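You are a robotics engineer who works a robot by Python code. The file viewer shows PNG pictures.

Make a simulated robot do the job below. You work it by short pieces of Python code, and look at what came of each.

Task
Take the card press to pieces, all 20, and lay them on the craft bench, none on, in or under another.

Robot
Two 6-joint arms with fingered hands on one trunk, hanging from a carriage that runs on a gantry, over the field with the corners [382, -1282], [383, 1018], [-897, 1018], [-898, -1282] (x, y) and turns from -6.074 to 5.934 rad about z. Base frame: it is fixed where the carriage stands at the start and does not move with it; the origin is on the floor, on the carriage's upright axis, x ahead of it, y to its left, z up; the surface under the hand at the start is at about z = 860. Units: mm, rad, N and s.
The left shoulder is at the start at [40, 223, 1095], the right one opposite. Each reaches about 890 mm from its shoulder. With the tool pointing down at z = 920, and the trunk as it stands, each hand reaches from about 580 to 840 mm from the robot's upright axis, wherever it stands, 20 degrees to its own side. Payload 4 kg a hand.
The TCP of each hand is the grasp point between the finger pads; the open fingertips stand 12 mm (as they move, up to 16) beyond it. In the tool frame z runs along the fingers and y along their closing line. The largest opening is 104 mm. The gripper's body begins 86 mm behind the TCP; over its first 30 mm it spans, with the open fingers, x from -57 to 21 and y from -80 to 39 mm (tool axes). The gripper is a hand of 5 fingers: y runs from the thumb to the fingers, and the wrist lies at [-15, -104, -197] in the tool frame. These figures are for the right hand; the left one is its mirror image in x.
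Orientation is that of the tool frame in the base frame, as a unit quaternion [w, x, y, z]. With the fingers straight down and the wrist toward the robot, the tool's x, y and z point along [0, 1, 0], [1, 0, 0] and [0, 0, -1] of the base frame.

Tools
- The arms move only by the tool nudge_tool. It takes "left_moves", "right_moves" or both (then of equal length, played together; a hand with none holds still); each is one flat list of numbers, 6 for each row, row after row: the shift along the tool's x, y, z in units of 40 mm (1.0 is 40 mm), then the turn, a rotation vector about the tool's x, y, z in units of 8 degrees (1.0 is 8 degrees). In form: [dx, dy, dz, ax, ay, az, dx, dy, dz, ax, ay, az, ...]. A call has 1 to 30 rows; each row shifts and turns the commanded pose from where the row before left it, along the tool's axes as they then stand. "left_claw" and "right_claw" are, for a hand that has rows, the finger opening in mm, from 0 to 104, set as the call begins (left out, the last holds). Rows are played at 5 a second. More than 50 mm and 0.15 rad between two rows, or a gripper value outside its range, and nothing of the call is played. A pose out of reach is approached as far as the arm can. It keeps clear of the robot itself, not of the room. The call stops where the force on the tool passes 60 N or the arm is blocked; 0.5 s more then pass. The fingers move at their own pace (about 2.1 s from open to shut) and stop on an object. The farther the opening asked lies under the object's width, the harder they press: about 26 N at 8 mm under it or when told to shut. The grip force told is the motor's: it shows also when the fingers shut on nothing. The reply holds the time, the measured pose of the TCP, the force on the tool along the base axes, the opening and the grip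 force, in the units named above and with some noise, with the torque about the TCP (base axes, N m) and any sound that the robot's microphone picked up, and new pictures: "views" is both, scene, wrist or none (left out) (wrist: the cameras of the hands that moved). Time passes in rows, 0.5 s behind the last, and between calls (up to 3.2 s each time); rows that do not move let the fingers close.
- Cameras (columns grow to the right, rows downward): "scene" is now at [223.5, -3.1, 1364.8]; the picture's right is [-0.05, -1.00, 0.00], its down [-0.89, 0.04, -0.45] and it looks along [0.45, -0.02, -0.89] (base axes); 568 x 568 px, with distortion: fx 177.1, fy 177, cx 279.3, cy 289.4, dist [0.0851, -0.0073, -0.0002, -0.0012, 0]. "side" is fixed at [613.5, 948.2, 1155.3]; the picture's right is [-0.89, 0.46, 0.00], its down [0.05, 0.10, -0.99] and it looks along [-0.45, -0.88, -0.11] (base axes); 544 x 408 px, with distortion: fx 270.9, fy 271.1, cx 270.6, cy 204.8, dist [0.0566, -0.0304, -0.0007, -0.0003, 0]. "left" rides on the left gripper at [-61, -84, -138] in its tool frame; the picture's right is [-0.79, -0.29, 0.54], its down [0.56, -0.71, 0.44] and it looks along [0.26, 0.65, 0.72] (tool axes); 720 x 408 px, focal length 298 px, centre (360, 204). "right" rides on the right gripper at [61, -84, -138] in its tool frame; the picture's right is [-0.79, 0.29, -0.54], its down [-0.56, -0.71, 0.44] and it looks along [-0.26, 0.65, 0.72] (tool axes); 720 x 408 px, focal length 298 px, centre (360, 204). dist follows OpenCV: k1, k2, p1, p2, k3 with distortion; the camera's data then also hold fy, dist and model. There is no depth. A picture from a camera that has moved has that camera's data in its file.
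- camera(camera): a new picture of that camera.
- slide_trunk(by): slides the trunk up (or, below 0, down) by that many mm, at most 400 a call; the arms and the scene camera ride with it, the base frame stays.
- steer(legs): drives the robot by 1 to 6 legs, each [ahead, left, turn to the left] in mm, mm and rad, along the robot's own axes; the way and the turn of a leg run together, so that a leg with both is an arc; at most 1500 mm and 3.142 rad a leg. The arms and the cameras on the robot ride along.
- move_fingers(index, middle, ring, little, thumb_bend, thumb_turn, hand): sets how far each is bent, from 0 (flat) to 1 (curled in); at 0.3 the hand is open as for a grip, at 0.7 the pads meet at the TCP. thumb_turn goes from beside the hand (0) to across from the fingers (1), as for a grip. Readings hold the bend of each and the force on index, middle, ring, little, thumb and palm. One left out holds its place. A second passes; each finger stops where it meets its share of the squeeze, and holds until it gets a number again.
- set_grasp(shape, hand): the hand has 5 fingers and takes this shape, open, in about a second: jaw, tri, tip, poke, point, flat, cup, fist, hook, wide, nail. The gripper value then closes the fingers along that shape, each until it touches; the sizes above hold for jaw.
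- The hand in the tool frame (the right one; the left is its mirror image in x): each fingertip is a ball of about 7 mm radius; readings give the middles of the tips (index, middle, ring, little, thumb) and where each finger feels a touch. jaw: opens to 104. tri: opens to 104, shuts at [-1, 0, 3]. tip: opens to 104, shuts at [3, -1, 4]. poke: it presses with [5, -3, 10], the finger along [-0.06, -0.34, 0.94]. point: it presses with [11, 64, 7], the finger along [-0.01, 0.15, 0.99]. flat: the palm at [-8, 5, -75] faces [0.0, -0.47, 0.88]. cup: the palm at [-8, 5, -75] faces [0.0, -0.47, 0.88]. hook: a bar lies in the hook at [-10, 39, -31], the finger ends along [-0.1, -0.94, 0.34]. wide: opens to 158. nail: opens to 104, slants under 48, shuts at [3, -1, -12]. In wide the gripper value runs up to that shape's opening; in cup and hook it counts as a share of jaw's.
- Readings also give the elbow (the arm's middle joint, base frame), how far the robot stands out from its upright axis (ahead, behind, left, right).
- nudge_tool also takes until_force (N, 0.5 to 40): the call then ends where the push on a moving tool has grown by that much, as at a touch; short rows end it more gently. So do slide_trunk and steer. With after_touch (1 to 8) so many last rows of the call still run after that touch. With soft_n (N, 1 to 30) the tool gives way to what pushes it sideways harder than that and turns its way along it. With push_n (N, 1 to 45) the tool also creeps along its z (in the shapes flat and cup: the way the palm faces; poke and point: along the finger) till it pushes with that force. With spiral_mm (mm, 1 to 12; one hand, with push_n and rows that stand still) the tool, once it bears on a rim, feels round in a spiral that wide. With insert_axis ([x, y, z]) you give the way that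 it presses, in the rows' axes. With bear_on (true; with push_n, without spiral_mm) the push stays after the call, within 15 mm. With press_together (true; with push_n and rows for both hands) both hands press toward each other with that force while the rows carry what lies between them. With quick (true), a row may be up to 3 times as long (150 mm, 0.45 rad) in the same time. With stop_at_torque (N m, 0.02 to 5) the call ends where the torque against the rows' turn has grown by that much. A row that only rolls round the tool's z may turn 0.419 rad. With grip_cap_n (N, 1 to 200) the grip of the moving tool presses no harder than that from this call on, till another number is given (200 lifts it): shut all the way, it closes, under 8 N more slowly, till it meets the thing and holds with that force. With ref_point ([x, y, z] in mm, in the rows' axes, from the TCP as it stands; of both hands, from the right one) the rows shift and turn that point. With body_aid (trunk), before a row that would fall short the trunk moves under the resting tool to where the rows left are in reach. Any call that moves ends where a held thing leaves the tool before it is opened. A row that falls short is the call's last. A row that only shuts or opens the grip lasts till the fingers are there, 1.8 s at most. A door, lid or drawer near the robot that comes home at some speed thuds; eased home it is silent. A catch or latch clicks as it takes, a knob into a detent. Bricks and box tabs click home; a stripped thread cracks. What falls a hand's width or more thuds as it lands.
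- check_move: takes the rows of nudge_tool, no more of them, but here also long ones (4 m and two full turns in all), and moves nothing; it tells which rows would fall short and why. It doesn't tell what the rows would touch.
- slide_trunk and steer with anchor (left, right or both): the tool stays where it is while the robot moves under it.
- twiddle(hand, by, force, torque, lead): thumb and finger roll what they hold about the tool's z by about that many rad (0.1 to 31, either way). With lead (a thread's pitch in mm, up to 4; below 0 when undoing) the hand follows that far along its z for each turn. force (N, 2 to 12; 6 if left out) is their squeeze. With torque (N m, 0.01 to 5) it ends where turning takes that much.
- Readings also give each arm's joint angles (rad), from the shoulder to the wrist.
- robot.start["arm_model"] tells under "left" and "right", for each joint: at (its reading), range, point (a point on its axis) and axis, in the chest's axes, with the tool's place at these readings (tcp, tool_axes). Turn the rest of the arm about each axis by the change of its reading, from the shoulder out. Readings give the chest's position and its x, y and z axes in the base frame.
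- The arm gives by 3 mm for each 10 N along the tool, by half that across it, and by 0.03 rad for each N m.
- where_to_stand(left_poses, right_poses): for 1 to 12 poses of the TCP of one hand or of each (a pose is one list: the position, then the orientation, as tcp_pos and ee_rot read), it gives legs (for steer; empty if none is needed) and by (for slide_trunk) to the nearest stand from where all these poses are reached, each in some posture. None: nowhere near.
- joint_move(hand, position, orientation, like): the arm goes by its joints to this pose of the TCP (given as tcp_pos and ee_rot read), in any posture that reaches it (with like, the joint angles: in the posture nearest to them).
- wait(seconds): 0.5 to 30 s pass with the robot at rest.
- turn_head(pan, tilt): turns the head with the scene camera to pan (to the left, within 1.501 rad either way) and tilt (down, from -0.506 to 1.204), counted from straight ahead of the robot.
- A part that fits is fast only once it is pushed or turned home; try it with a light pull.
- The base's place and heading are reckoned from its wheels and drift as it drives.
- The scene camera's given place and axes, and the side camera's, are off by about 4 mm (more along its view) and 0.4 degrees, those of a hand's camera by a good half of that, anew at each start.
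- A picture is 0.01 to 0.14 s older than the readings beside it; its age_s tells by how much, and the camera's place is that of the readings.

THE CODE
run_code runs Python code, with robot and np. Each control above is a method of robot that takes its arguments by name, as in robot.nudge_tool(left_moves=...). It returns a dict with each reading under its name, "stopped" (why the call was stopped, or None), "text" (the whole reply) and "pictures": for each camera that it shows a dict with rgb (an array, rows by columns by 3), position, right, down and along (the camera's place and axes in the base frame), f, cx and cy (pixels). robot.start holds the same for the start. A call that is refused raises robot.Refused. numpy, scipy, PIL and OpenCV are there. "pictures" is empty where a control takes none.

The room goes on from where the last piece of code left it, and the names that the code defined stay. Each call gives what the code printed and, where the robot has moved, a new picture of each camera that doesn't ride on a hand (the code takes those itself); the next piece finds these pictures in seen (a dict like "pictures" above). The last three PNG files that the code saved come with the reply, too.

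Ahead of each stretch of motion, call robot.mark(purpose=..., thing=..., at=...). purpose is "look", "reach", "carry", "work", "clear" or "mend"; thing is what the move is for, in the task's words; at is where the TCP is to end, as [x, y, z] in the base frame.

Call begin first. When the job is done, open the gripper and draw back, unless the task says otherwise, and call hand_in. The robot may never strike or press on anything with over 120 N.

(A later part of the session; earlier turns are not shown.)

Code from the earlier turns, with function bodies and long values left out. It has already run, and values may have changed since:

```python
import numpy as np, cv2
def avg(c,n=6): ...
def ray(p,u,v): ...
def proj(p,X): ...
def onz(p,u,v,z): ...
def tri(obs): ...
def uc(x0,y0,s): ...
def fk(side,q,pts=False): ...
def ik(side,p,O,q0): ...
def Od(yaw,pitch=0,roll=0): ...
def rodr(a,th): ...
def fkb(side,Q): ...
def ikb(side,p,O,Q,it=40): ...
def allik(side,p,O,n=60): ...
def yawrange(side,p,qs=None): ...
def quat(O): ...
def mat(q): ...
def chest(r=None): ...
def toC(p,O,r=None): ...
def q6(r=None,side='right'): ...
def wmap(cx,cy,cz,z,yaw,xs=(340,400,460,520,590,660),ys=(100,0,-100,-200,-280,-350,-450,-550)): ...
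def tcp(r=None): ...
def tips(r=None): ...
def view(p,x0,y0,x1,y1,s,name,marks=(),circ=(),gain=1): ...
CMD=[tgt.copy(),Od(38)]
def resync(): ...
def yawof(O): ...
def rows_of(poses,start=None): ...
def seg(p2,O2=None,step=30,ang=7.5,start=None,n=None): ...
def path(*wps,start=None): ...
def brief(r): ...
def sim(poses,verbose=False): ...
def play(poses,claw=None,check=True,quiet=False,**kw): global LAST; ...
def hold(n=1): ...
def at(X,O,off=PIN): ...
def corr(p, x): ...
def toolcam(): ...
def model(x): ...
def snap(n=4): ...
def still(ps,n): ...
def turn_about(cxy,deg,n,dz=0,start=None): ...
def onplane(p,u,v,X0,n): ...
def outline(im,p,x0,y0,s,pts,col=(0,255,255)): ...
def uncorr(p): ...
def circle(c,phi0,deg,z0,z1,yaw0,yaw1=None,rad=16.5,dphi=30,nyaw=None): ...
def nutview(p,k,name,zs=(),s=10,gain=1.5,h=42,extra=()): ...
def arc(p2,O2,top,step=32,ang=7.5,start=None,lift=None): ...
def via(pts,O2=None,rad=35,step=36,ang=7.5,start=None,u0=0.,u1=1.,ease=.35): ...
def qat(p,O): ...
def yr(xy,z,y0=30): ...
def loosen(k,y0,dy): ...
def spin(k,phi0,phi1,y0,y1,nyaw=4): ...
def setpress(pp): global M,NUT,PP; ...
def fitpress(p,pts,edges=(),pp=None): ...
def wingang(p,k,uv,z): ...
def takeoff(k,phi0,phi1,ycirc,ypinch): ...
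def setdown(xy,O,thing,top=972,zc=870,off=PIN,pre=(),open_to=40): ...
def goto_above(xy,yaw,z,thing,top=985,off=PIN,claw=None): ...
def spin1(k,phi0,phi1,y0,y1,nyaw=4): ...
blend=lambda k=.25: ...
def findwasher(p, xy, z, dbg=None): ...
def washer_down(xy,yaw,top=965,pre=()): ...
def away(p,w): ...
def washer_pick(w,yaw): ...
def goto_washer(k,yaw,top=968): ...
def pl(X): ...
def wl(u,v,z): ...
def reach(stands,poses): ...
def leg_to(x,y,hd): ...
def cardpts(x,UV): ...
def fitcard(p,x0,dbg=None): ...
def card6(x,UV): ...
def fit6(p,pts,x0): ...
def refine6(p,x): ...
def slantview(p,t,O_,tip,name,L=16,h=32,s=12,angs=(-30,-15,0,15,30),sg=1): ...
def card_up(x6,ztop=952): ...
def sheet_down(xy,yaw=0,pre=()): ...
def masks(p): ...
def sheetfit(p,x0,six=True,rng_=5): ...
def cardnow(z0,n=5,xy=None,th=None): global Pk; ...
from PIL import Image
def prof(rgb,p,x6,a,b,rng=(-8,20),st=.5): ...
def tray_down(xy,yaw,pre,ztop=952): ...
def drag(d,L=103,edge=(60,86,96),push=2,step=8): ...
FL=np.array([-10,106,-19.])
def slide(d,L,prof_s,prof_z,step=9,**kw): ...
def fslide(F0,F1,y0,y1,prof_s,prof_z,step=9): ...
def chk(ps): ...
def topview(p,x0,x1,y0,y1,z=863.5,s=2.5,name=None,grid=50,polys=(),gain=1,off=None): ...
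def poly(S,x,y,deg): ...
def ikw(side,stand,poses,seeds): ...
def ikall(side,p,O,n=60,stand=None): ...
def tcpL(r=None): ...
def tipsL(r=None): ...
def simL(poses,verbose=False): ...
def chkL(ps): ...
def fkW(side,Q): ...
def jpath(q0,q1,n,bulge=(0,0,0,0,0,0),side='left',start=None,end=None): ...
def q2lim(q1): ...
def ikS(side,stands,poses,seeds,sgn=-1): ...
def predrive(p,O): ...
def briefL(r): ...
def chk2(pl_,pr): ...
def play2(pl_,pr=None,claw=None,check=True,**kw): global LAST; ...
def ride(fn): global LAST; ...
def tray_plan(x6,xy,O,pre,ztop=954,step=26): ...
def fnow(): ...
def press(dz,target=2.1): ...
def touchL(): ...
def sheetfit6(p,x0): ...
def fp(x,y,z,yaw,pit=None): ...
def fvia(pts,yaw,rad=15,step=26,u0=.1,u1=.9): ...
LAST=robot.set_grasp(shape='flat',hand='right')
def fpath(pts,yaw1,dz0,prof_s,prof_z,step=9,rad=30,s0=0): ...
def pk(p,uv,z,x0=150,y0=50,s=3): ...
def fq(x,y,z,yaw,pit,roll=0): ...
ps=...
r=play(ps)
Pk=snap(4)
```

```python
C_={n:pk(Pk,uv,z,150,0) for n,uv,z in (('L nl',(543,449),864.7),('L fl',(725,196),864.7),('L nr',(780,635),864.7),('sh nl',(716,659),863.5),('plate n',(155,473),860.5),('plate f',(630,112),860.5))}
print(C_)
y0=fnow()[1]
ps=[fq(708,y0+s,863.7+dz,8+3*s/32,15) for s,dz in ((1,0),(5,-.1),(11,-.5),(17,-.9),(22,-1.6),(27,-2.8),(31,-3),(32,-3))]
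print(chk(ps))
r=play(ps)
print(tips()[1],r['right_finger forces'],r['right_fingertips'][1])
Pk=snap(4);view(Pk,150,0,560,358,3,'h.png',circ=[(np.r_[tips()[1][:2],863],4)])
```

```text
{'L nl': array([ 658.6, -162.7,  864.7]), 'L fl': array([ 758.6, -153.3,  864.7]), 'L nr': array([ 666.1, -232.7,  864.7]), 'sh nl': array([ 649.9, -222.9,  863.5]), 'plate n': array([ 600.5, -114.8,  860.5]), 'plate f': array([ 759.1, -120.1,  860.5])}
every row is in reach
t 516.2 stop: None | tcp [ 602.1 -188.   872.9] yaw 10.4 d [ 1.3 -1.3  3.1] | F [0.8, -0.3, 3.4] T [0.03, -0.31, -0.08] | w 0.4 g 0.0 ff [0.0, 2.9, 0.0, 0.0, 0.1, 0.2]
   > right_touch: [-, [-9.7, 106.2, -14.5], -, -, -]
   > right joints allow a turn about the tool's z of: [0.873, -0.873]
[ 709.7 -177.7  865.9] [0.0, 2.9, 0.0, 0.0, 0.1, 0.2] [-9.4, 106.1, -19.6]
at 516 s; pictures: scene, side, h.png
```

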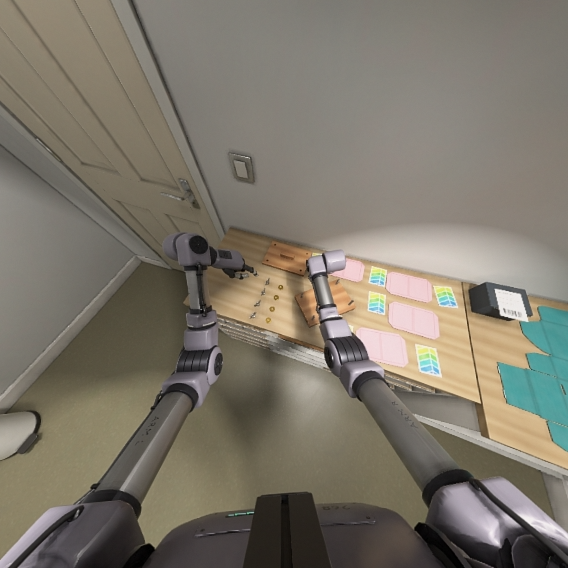

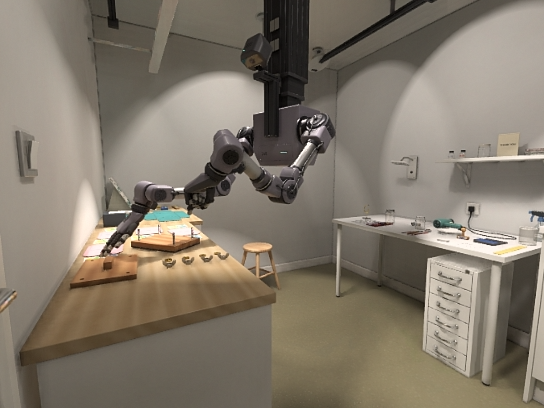

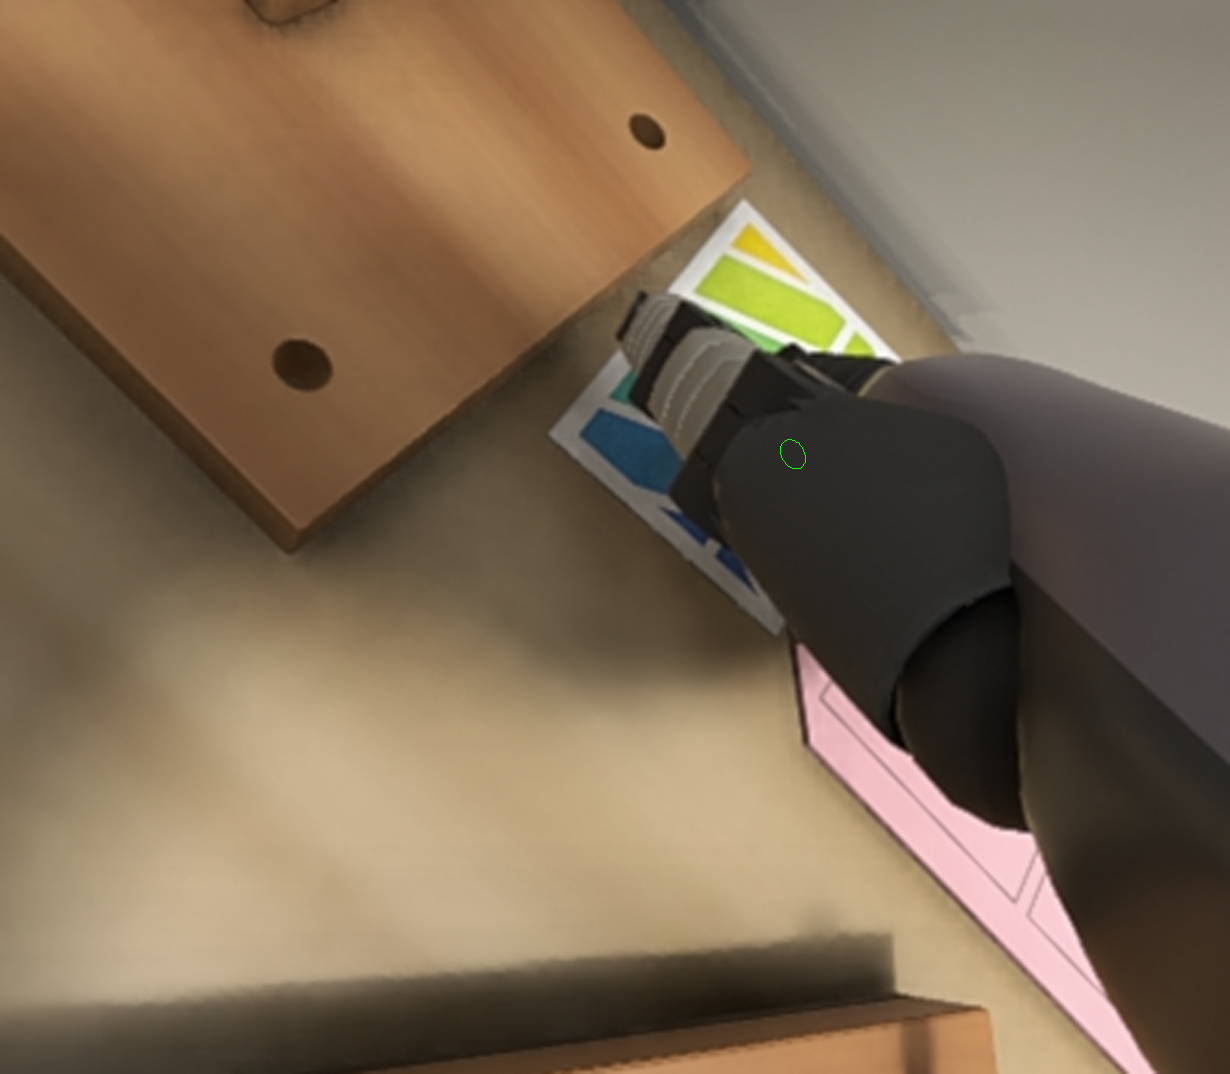

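```python
C_={n:pk(Pk,uv,z,150,0) for n,uv,z in (('L nl',(550,434),861.7),('L fl',(744,199),861.7),('L nr',(780,634),861.7),('sh nl',(807,741),863.5),('sh ch',(797,646),863.5),('line',(821,697),863.5),('line2',(1015,901),863.5),('plate n',(291,554),860.5))}
for k,v in C_.items(): print(k,v)
ps_=avg('scene',5)
topview(ps_,540,810,-560,-60,s=2.5,name='t.png')
view(Pk,370,170,470,270,10,'h.png',gain=1.7)
```

```text
L nl [ 661.3 -131.8  861.7]
L fl [ 761.9 -122.9  861.7]
L nr [ 668.4 -202.8  861.7]
sh nl [ 651.4 -222.4  863.5]
sh ch [ 668.2 -207.4  863.5]
line [ 662.9 -219.6  863.5]
line2 [ 661.9 -294.1  863.5]
plate n [ 601.7 -114.6  860.5]
at 516 s; pictures: t.png, h.png
```

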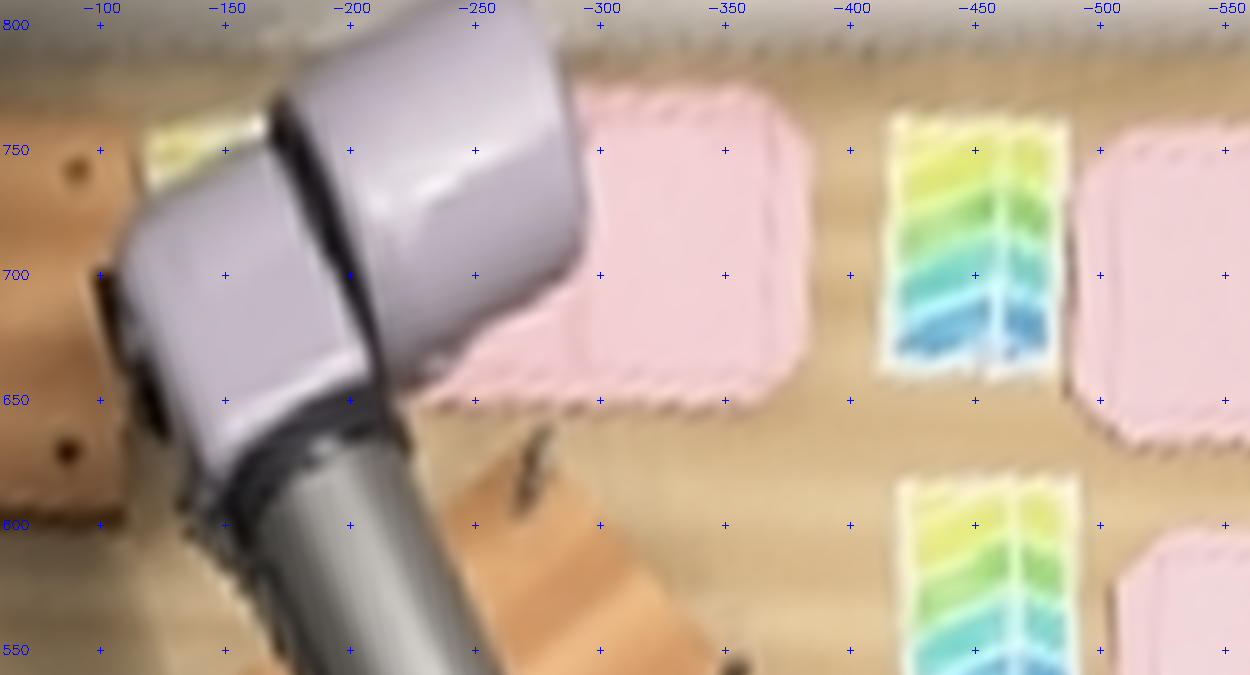

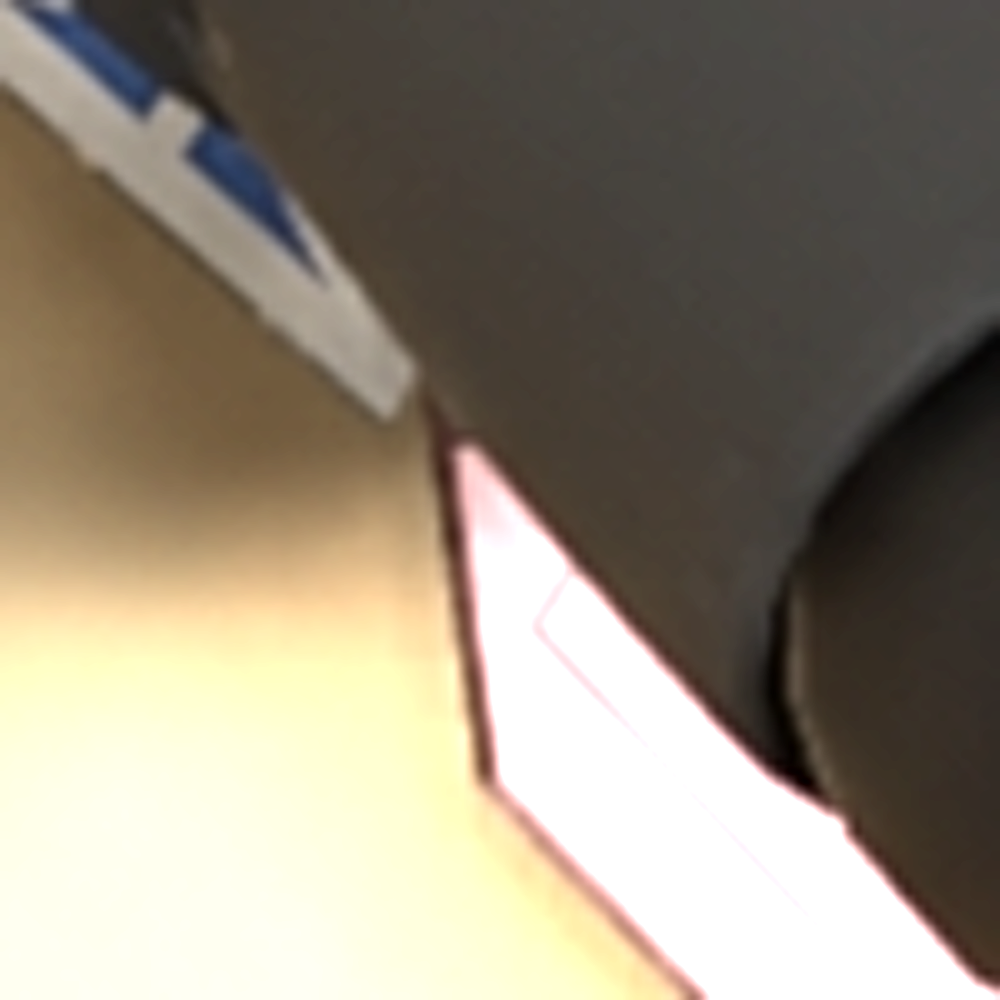

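```python
robot.mark(purpose='carry',thing='bottom sheet, slid clear of the last card',at=[float(v) for v in fq(708,-249,865,8,15)[0]])
ps=[fq(708,y,z,yw,15) for y,z,yw in ((-176,867,11),(-181,875,10.5),(-200,879,9.5),(-222,877,8.5),(-233,871,8),(-235,866.5,8),(-235.5,864.8,8),(-238,864.7,8),(-243,864.7,8),(-248,864.7,8),(-249,865.5,8),(-249,872,8))]
ps+=[fq(706,-253,888,8,15),fq(700,-270,912,8,13),fq(690,-300,936,7,10),fq(682,-330,952,6,8),fq(678,-345,958,6,7)]
print(chk(ps))
r=play(ps[:12])
robot.mark(purpose='clear',thing='bottom sheet',at=[float(v) for v in ps[-1][0]])
r=play(ps[12:])
Pk=snap(5);view(Pk,0,0,720,408,2,'h.png')
ps_=avg('scene',5)
topview(ps_,540,810,-560,-60,s=2.5,name='t.png')
```

```text
every row is in reach
t 519.0 stop: None | tcp [ 601.5 -254.2  881.6] yaw 8.1 d [ 1.2 -0.2  0.5] | F [-0.4, 0.1, 0.5] T [-0.03, -0.02, -0.01] | w 0.4 g 0.1 ff [0.0, 0.0, 0.1, 0.1, 0.0, 0.0]
   > right joints allow a turn about the tool's z of: [1.047, -1.222]
t 520.5 stop: None | tcp [ 570.1 -346.3  954.4] yaw 5.8 d [ 0.1 -0.   2.3] | F [-0.3, -0.5, 0.3] T [-0.04, -0.02, -0.02] | w 0.4 g 0.1 ff [0.0, 0.1, 0.0, 0.0, 0.0, 0.1]
   > right joints allow a turn about the tool's z of: [1.745, -2.094]
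at 520 s; pictures: scene, side, h.png, t.png
```

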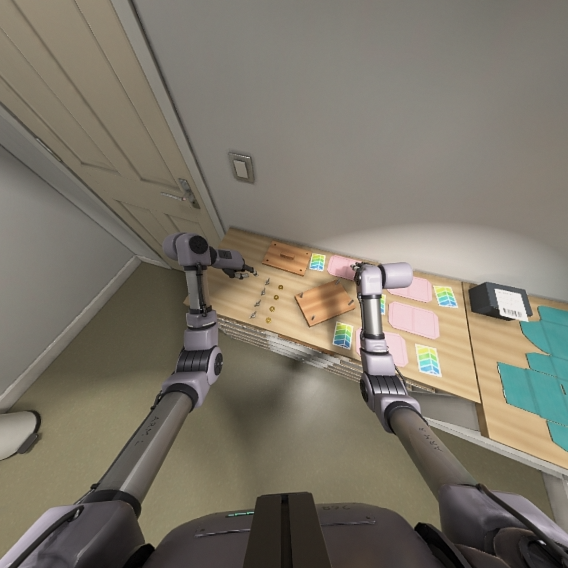

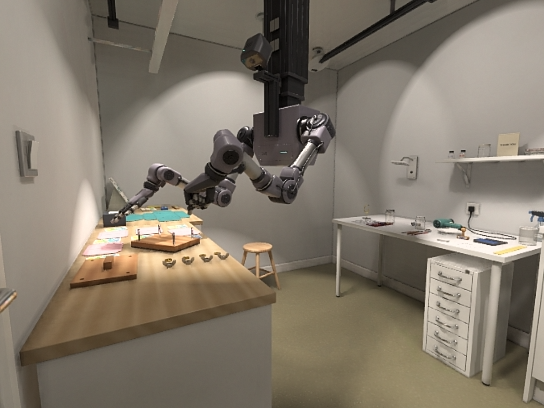

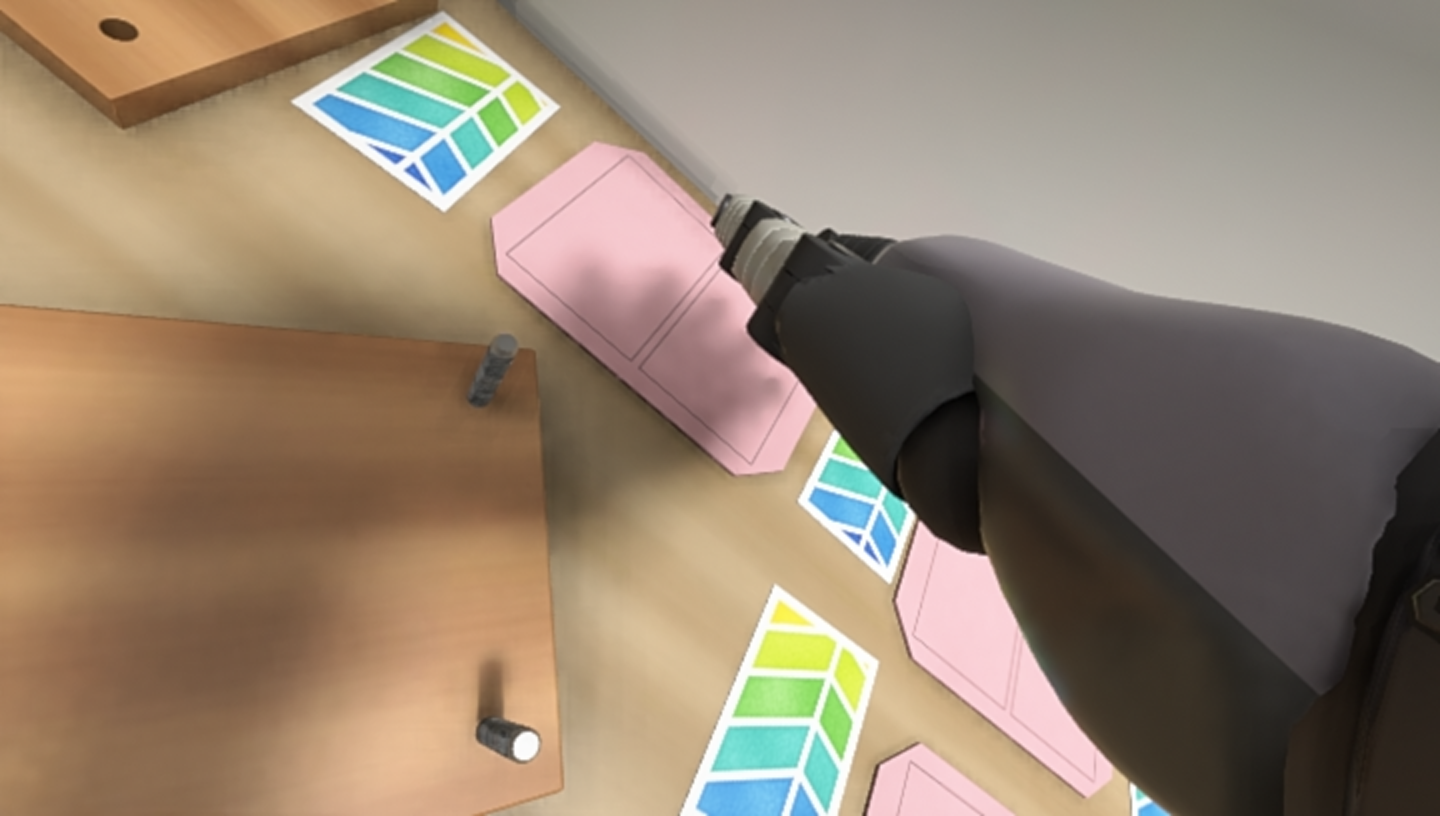

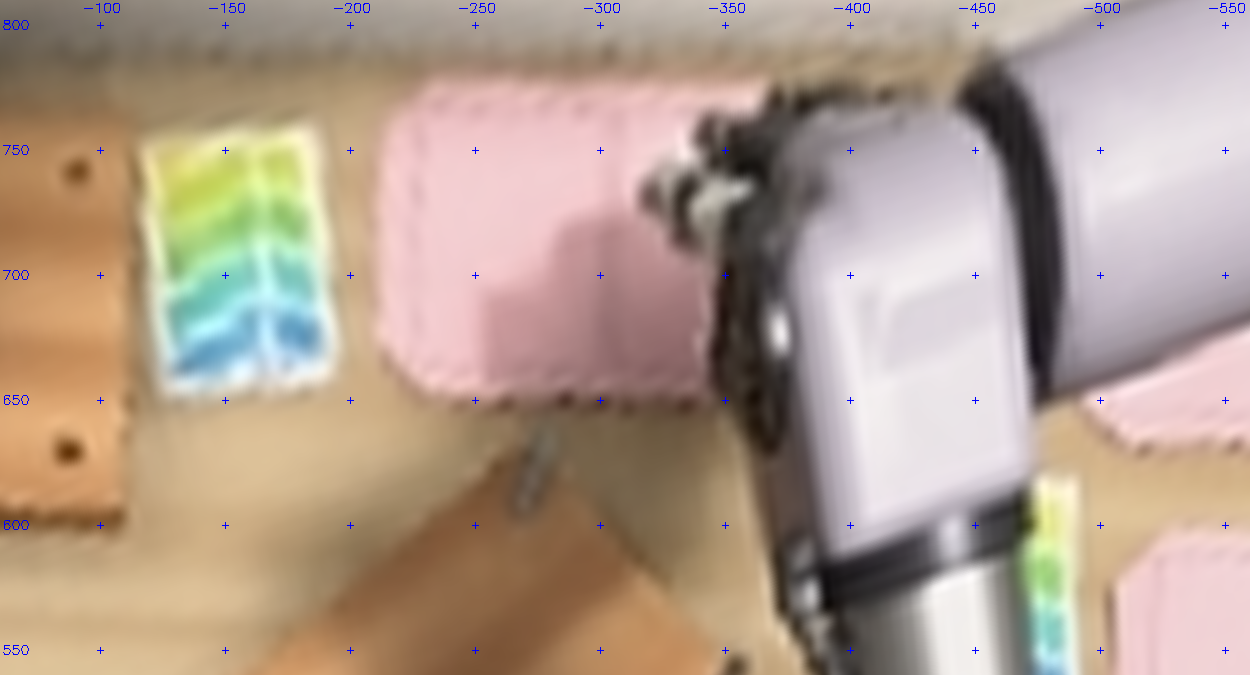

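```python
view(Pk,170,0,270,60,12,'h.png',gain=1.2)
view(Pk,390,210,490,320,9,'h2.png')
def p2(u,v,z): return onz(Pk,u/2-.25,v/2-.25,z)
for n,a in dict(Lnl=(292,101,861.7),Lfl=(443,12,861.7),Lfr=(560,106,861.7),Lnr=(444,211,861.7),Pn=(124,128,860.5),Pf=(438,12,860.5),Rnl=(799,501,861.7),Rnr=(891,584,861.7),Rr2=(916,516,861.7),Rl2=(836,431,861.7),S3a=(896,600,863.5),S3b=(921,522,863.5),S3c=(913,658,863.5),S3d=(1087,797,863.5),S4r=(782,469,863.5),S4l=(492,218,863.5)).items(): print(n,p2(*a))
```

```text
Lnl [ 653.9 -129.6  861.7]
Lfl [ 753.5 -121.2  861.7]
Lfr [ 760.6 -190.3  861.7]
Lnr [ 660.  -199.3  861.7]
Pn [ 600.3 -112.8  860.5]
Pf [ 752.3 -119.4  860.5]
Rnl [ 662.2 -416.7  861.7]
Rnr [ 658.9 -487.2  861.7]
Rr2 [ 707.2 -490.1  861.7]
Rl2 [ 715.9 -419.9  861.7]
S3a [ 651.9 -491.8  863.5]
S3b [ 704.7 -493.2  863.5]
S3c [ 630.9 -512.4  863.5]
S3d [ 631.1 -656.9  863.5]
S4r [ 669.6 -399.4  863.5]
S4l [ 672.8 -214.7  863.5]
at 520 s; pictures: h.png, h2.png
```

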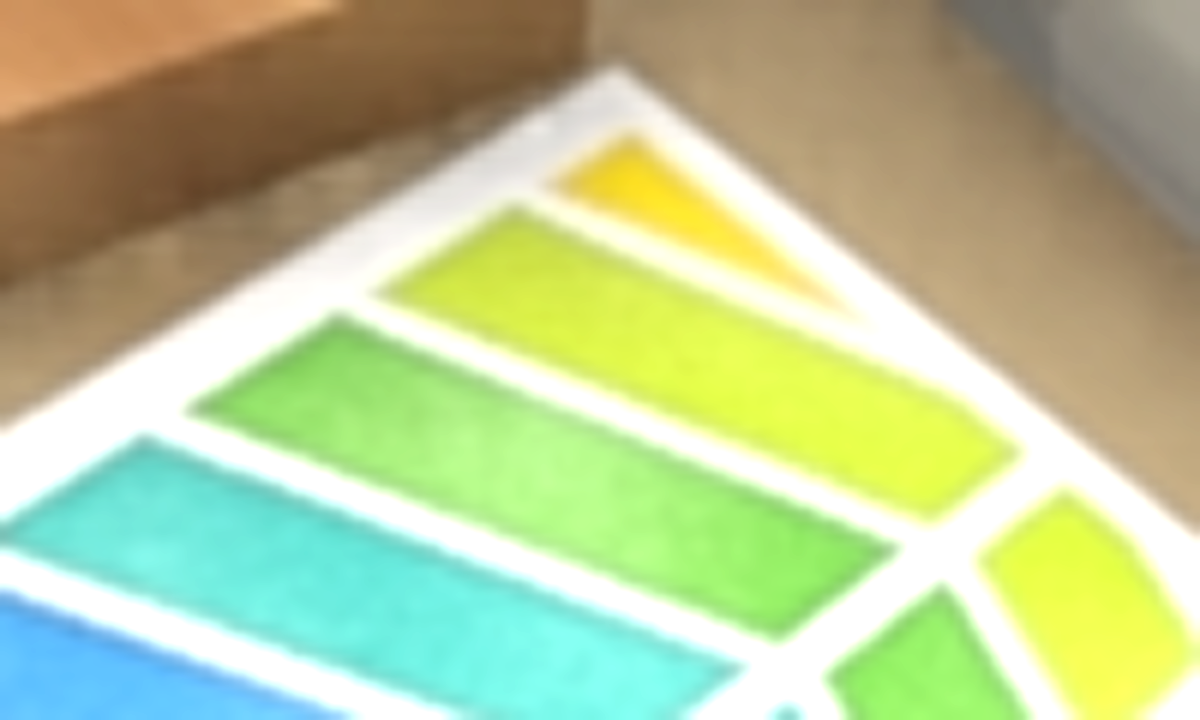

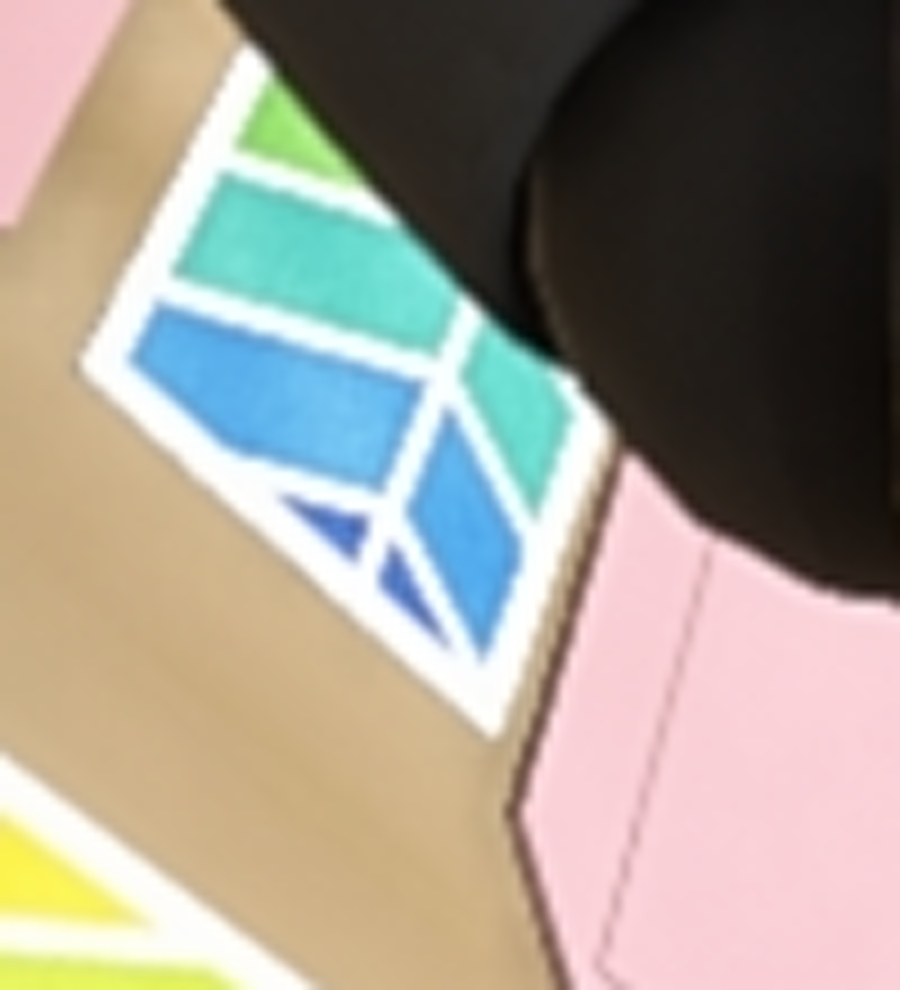

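```python
robot.mark(purpose='carry',thing='right card, nudged clear of the next sheet',at=[float(v) for v in fq(710,-442,861,8,15)[0]])
ps=fvia([[700,-425,925],[710.5,-451,890],[710.5,-451,870]],8,rad=25,step=24)
ps+=[fq(710.5,y,z,8,15) for y,z in ((-451,864.5),(-451,861.2),(-450.7,861),(-448,861),(-444.5,861),(-442,861),(-441.6,861))]
print(chk(ps),len(ps))
r=play(ps)
print(tips()[:3],r['right_finger forces'])
Pk=snap(4);view(Pk,150,0,560,358,3,'h.png')
```

```text
every row is in reach 16
t 524.1 stop: None | tcp [ 605.3 -447.3  873.3] yaw 7.7 d [ 2.5 -0.7  3.2] | F [0.5, -0.9, 2.7] T [0.02, -0.27, -0.08] | w 0.4 g 0.1 ff [0.0, 2.5, 0.1, 0.0, 0.0, 0.1]
   > right_touch: [-, [-10.3, 107.5, -14.6], -, -, -]
   > right joints allow a turn about the tool's z of: [1.571, -1.047]
[[ 701.1 -418.8  872.5]
 [ 714.8 -442.5  866.1]
 [ 710.1 -468.4  872. ]] [0.0, 2.5, 0.1, 0.0, 0.0, 0.1]
at 524 s; pictures: scene, side, h.png
```

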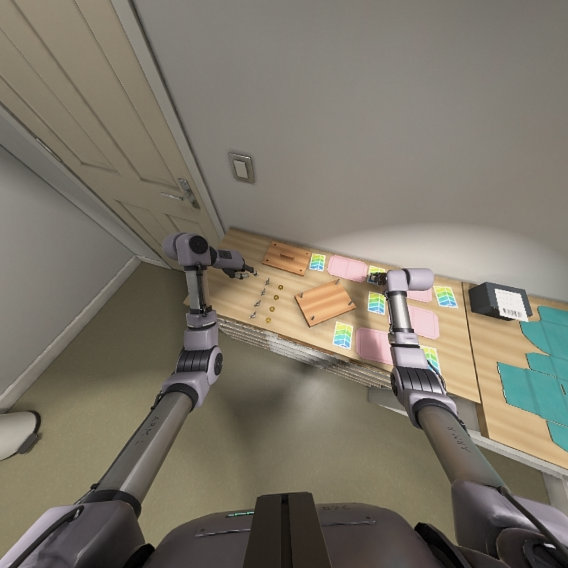

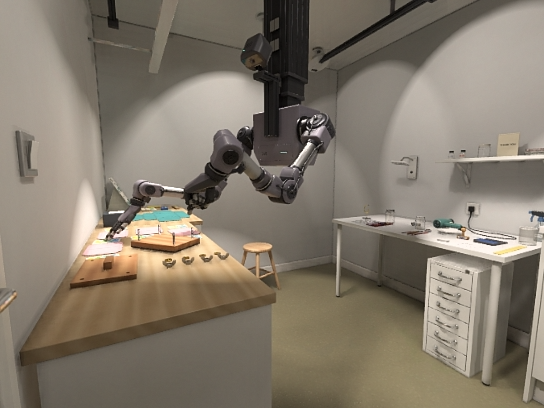

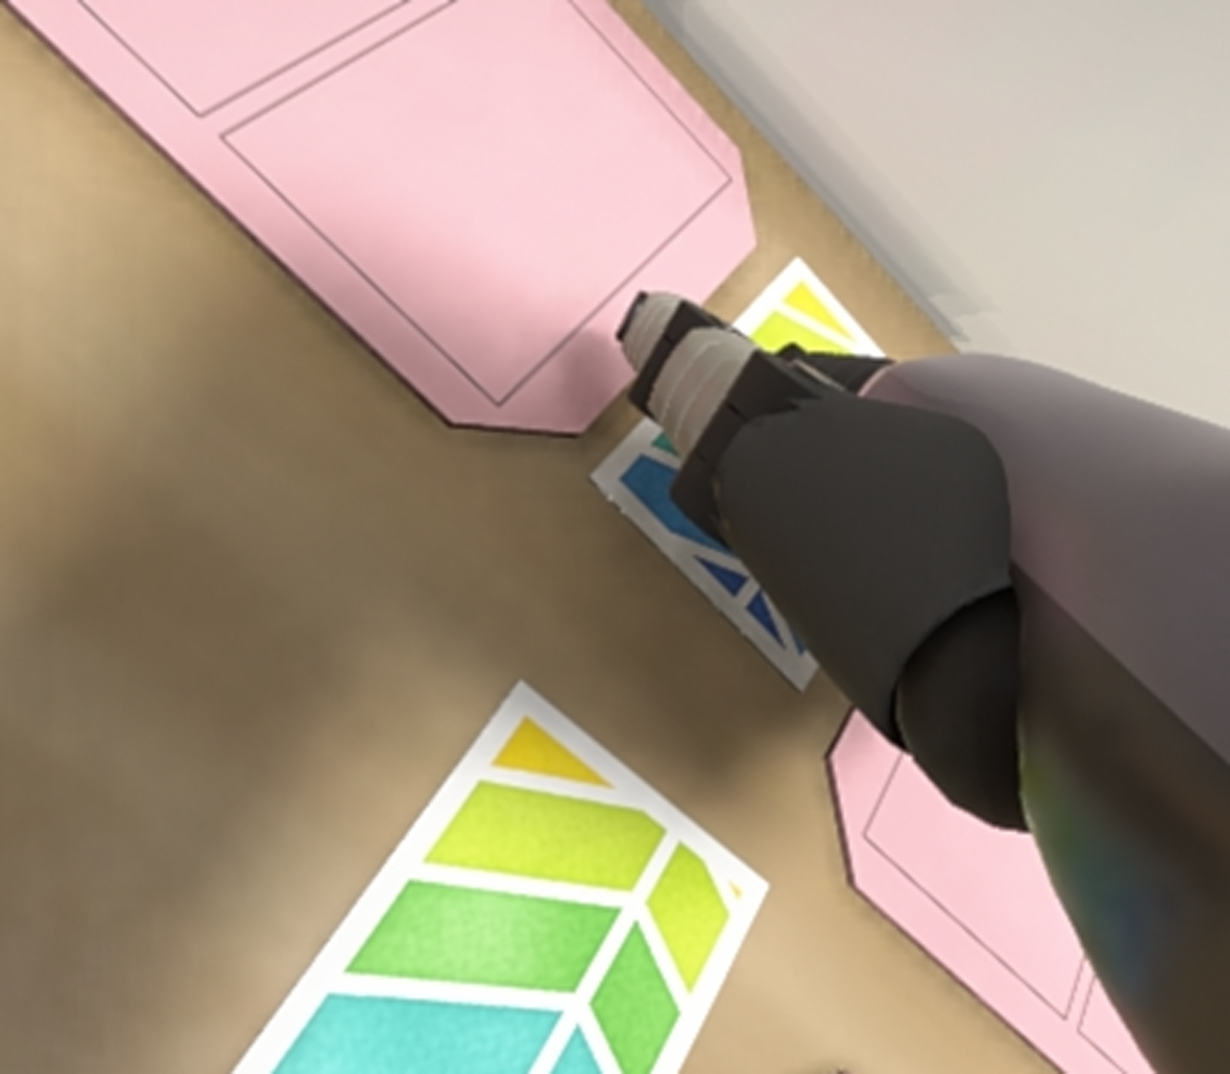

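```python
for n,uv,z in (('R nl',(590,477),861.7),('R fl',(798,256),861.7),('R nr',(802,691),861.7),('S4',(580,432),863.5),('S4f',(756,243),863.5),('S3',(829,757),863.5)): print(n,pk(Pk,uv,z,150,0))
robot.mark(purpose='carry',thing='left card, nudged clear of the top plate',at=[float(v) for v in fq(705,-174,860,10,15)[0]])
ps=[fq(710.5,-441.6,866,8,15)]
st=list(CMD);CMD[0],CMD[1]=ps[0]
ps+=fvia([[710,-437,897],[706,-175,897],[705.5,-166,870]],10,rad=40,step=30)
CMD[0],CMD[1]=st
ps+=[fq(705,y,z,10,15) for y,z in ((-166,864),(-166,860.4),(-166.3,860.2),(-169,860.2),(-172,860.2),(-174,860.2),(-174.3,860.2))]
print(chk(ps),len(ps),[(p+O@FL).round().tolist() for p,O in ps])
r=play(ps)
print(tips()[:3],r['right_finger forces'])
Pk=snap(4);view(Pk,150,0,560,358,3,'h.png')
```

```text
R nl [ 663.5 -407.3  861.7]
R fl [ 765.2 -411.7  861.7]
R nr [ 660.7 -478.1  861.7]
S4 [ 669.3 -399.1  863.5]
S4f [ 754.  -400.6  863.5]
S3 [ 651.2 -491.5  863.5]
every row is in reach 22 [[710.0, -442.0, 866.0], [710.0, -440.0, 875.0], [710.0, -435.0, 885.0], [710.0, -421.0, 894.0], [709.0, -400.0, 897.0], [709.0, -372.0, 897.0], [709.0, -341.0, 897.0], [708.0, -306.0, 897.0], [707.0, -272.0, 897.0], [707.0, -240.0, 897.0], [707.0, -212.0, 897.0], [706.0, -191.0, 894.0], [706.0, -176.0, 888.0], [706.0, -169.0, 879.0], [706.0, -166.0, 870.0], [705.0, -166.0, 864.0], [705.0, -166.0, 860.0], [705.0, -166.0, 860.0], [705.0, -169.0, 860.0], [705.0, -172.0, 860.0], [705.0, -174.0, 860.0], [705.0, -174.0, 860.0]]
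t 528.8 stop: None | tcp [ 599.7 -184.5  870.6] yaw 10.1 d [ 2.1 -1.4  1.3] | F [-0.1, 0.4, 2.6] T [0.02, -0.35, 0.08] | w 0.4 g 0.0 ff [0.0, 2.6, 0.0, 0.0, 0.1, 0.1]
   > right_touch: [-, [-9.8, 109.1, -16.9], -, -, -]
   > right joints allow a turn about the tool's z of: [0.698, -1.047]
[[ 694.2 -152.1  869.6]
 [ 709.9 -174.1  866.2]
 [ 705.3 -201.2  869. ]] [0.0, 2.6, 0.0, 0.0, 0.1, 0.1]
at 529 s; pictures: scene, side, h.png
```

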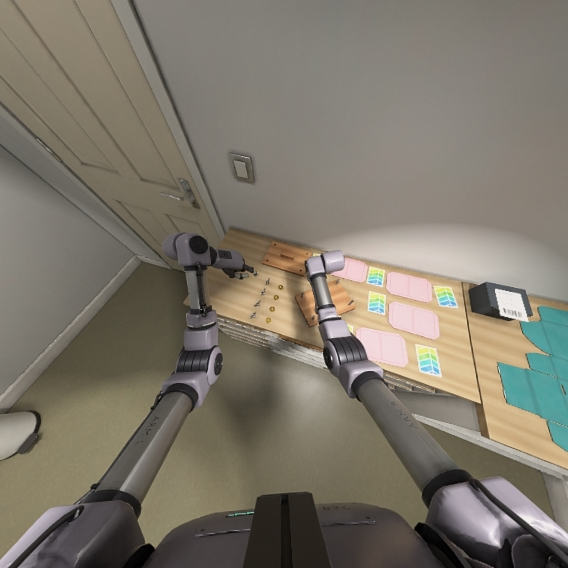

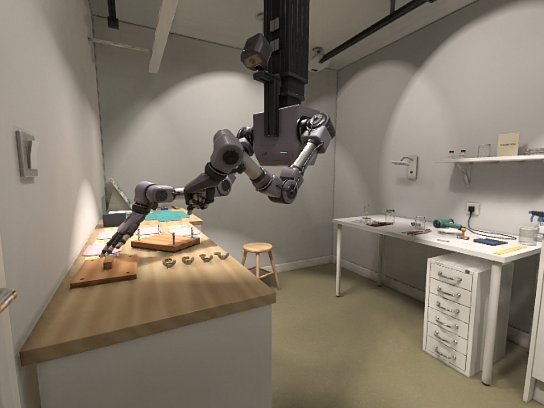

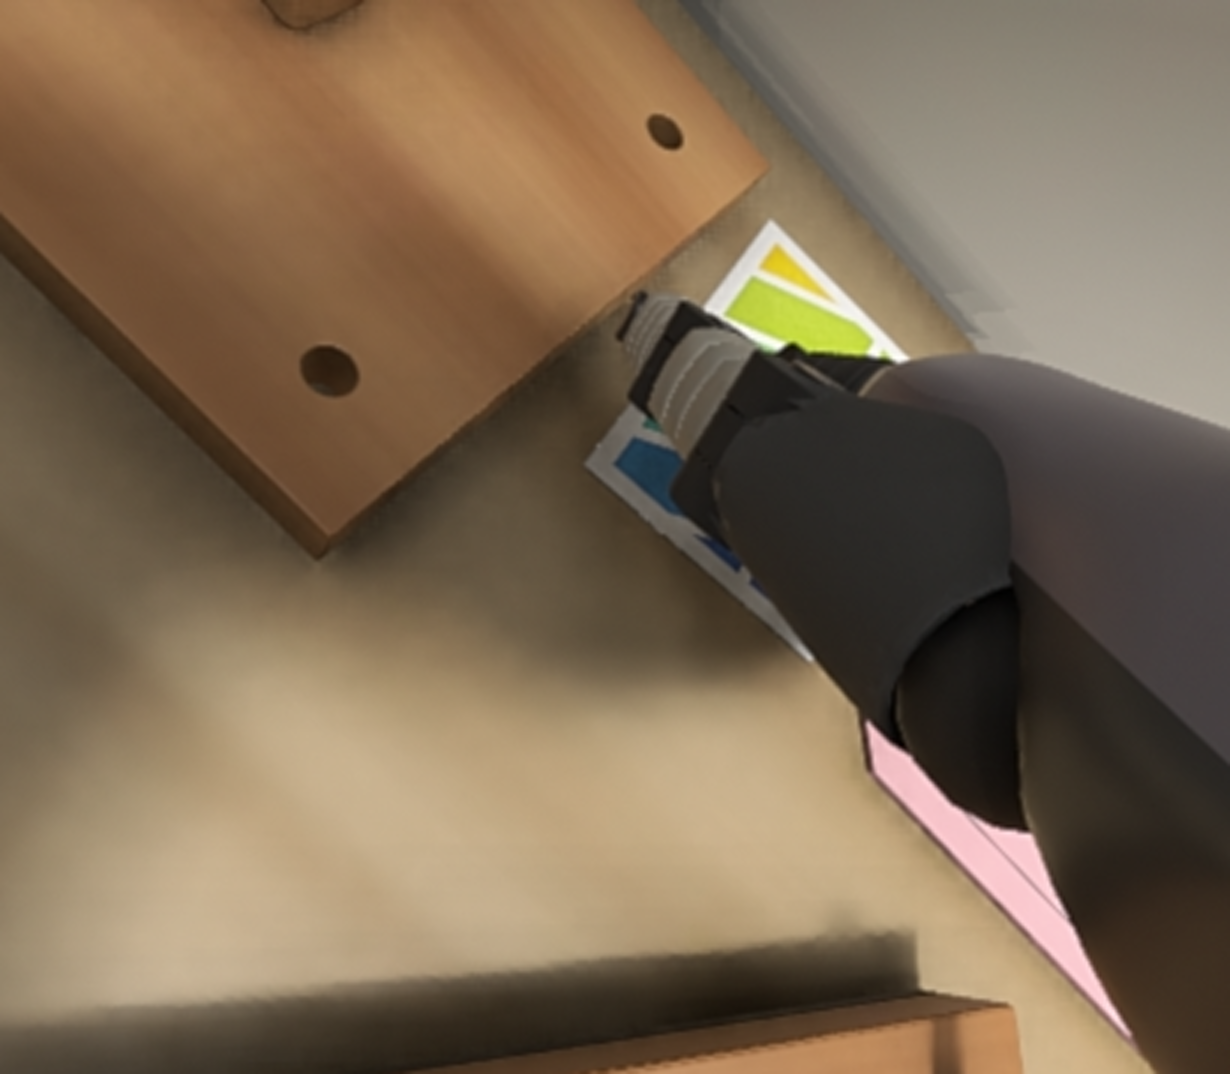

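```python
for n,uv,z in (('L nl',(584,464),861.7),('L fl',(771,220),861.7),('L nr',(812,660),861.7),('S4',(872,768),863.5),('plate n',(319,561),860.5)): print(n,pk(Pk,uv,z,150,0))
print(tcp()[0],CMD[0],fnow())
for tgt,yw,pt in (([480,-330,1060],10,5),([470,-380,1070],5,5),([450,-300,1080],15,5),([500,-300,1060],10,10)):
    p0=[fq(705,-174.3,866,10,15)]
    ps=p0+via([p0[0][0]+[-5,-5,85],tgt],Od(yw,pt),start=p0[0],rad=50,step=28,u0=.25,u1=1,ease=.6)
    print(tgt,len(ps),sim(ps),chk(ps))
```

```text
L nl [ 657.2 -137.9  861.7]
L fl [ 757.9 -129.2  861.7]
L nr [ 663.9 -208.8  861.7]
S4 [ 653.1 -235.6  863.5]
plate n [ 600.3 -114.8  860.5]
[ 599.7 -184.5  870.6] [ 597.6 -183.1  869.3] [ 705.  -174.3  860.2]
[480, -330, 1060] 14 (np.float64(0.06346441895059152), np.float64(63.845659623519076), np.float64(4.433837774877144e-13)) every row is in reach
[470, -380, 1070] 17 (np.float64(0.015689691523319782), np.float64(49.35939841489038), np.float64(5.070041592512175e-13)) every row is in reach
[450, -300, 1080] 15 (np.float64(0.0), np.float64(60.91473721407701), np.float64(5.087312225498682)) right hand would fall short: row 15 (row 15: joint 5 at its end (1 is at the shoulder); short by 5.0 mm and 0.0 rad; another posture of the arm reaches the last pose; with body_aid the robot looks for a place from which the rows are in reach)
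[500, -300, 1060] 13 (np.float64(0.03479560695341832), np.float64(76.17543714973964), np.float64(3.843771738704885e-13)) every row is in reach
at 529 s; pictures: scene, side
```

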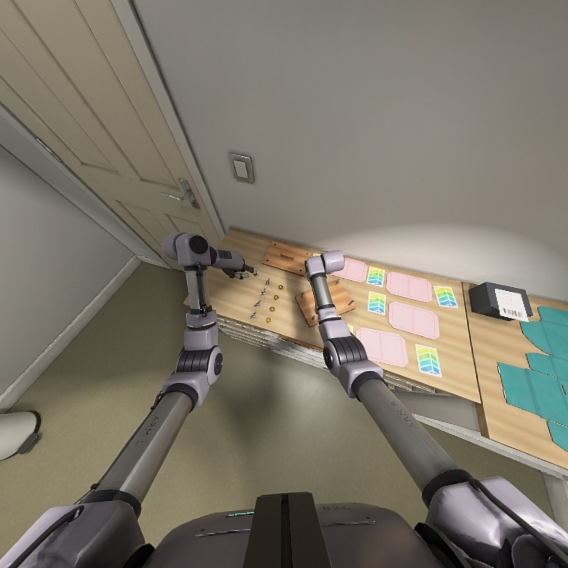

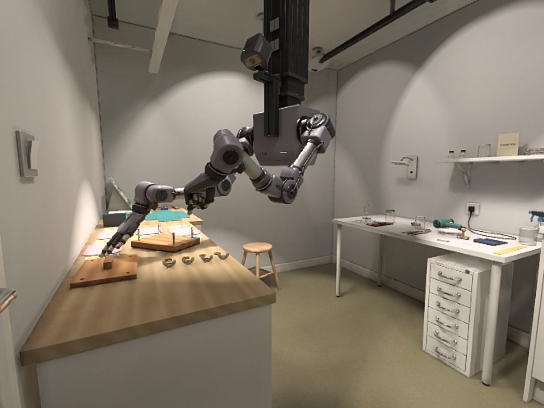

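```python
tgt=[480,-330,1060]
p0=[fq(705,-174.3,866,10,15)]
ps=p0+via([p0[0][0]+[-5,-5,85],tgt],Od(10,0),start=p0[0],rad=50,step=28,u0=.25,u1=1,ease=.6)
print(sim(ps),chk(ps))
robot.mark(purpose='clear',thing='card press pieces',at=[float(v) for v in tgt])
r=play(ps)
LAST=robot.set_grasp(shape='jaw',hand='right')
LAST=robot.set_grasp(shape='jaw',hand='left')
print(LAST['right_width'],LAST['left_width'],tips(),tipsL())
Pk=snap(5);view(Pk,0,0,720,408,2,'h.png')
ps_=avg('scene',5)
topview(ps_,280,810,-800,120,s=1.4,name='t.png',grid=100)
pl2=avg('left',4);Image.fromarray(pl2['rgb']).resize((1440,816),Image.BICUBIC).save('l.png')
```

```text
(np.float64(0.15473865278086962), np.float64(63.60726639970111), np.float64(4.604481944273459e-13)) every row is in reach
t 532.0 stop: None | tcp [ 479.3 -330.8 1062.4] yaw 10.1 d [-0.7 -0.8  2.4] | F [-0.6, 0.5, -0.8] T [0.0, -0.02, -0.01] | w 0.4 g 0.1 ff [0.0, 0.0, 0.0, 0.1, 0.0, 0.0]
   > right joints allow a turn about the tool's z of: [0.524, -1.571]
95.7 94.7 [[ 534.9 -309.3 1059.2]
 [ 540.3 -330.1 1057.8]
 [ 543.4 -350.2 1062.8]
 [ 540.6 -374.9 1079. ]
 [ 420.8 -341.2 1061. ]] [[ 443.9   56.1 1026.5]
 [ 457.2   74.1 1024.4]
 [ 471.9   88.4 1026.6]
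 [ 487.9  103.2 1042.5]
 [ 385.4  154.3 1020.7]]
at 536 s; pictures: scene, side, h.png, t.png, l.png
```

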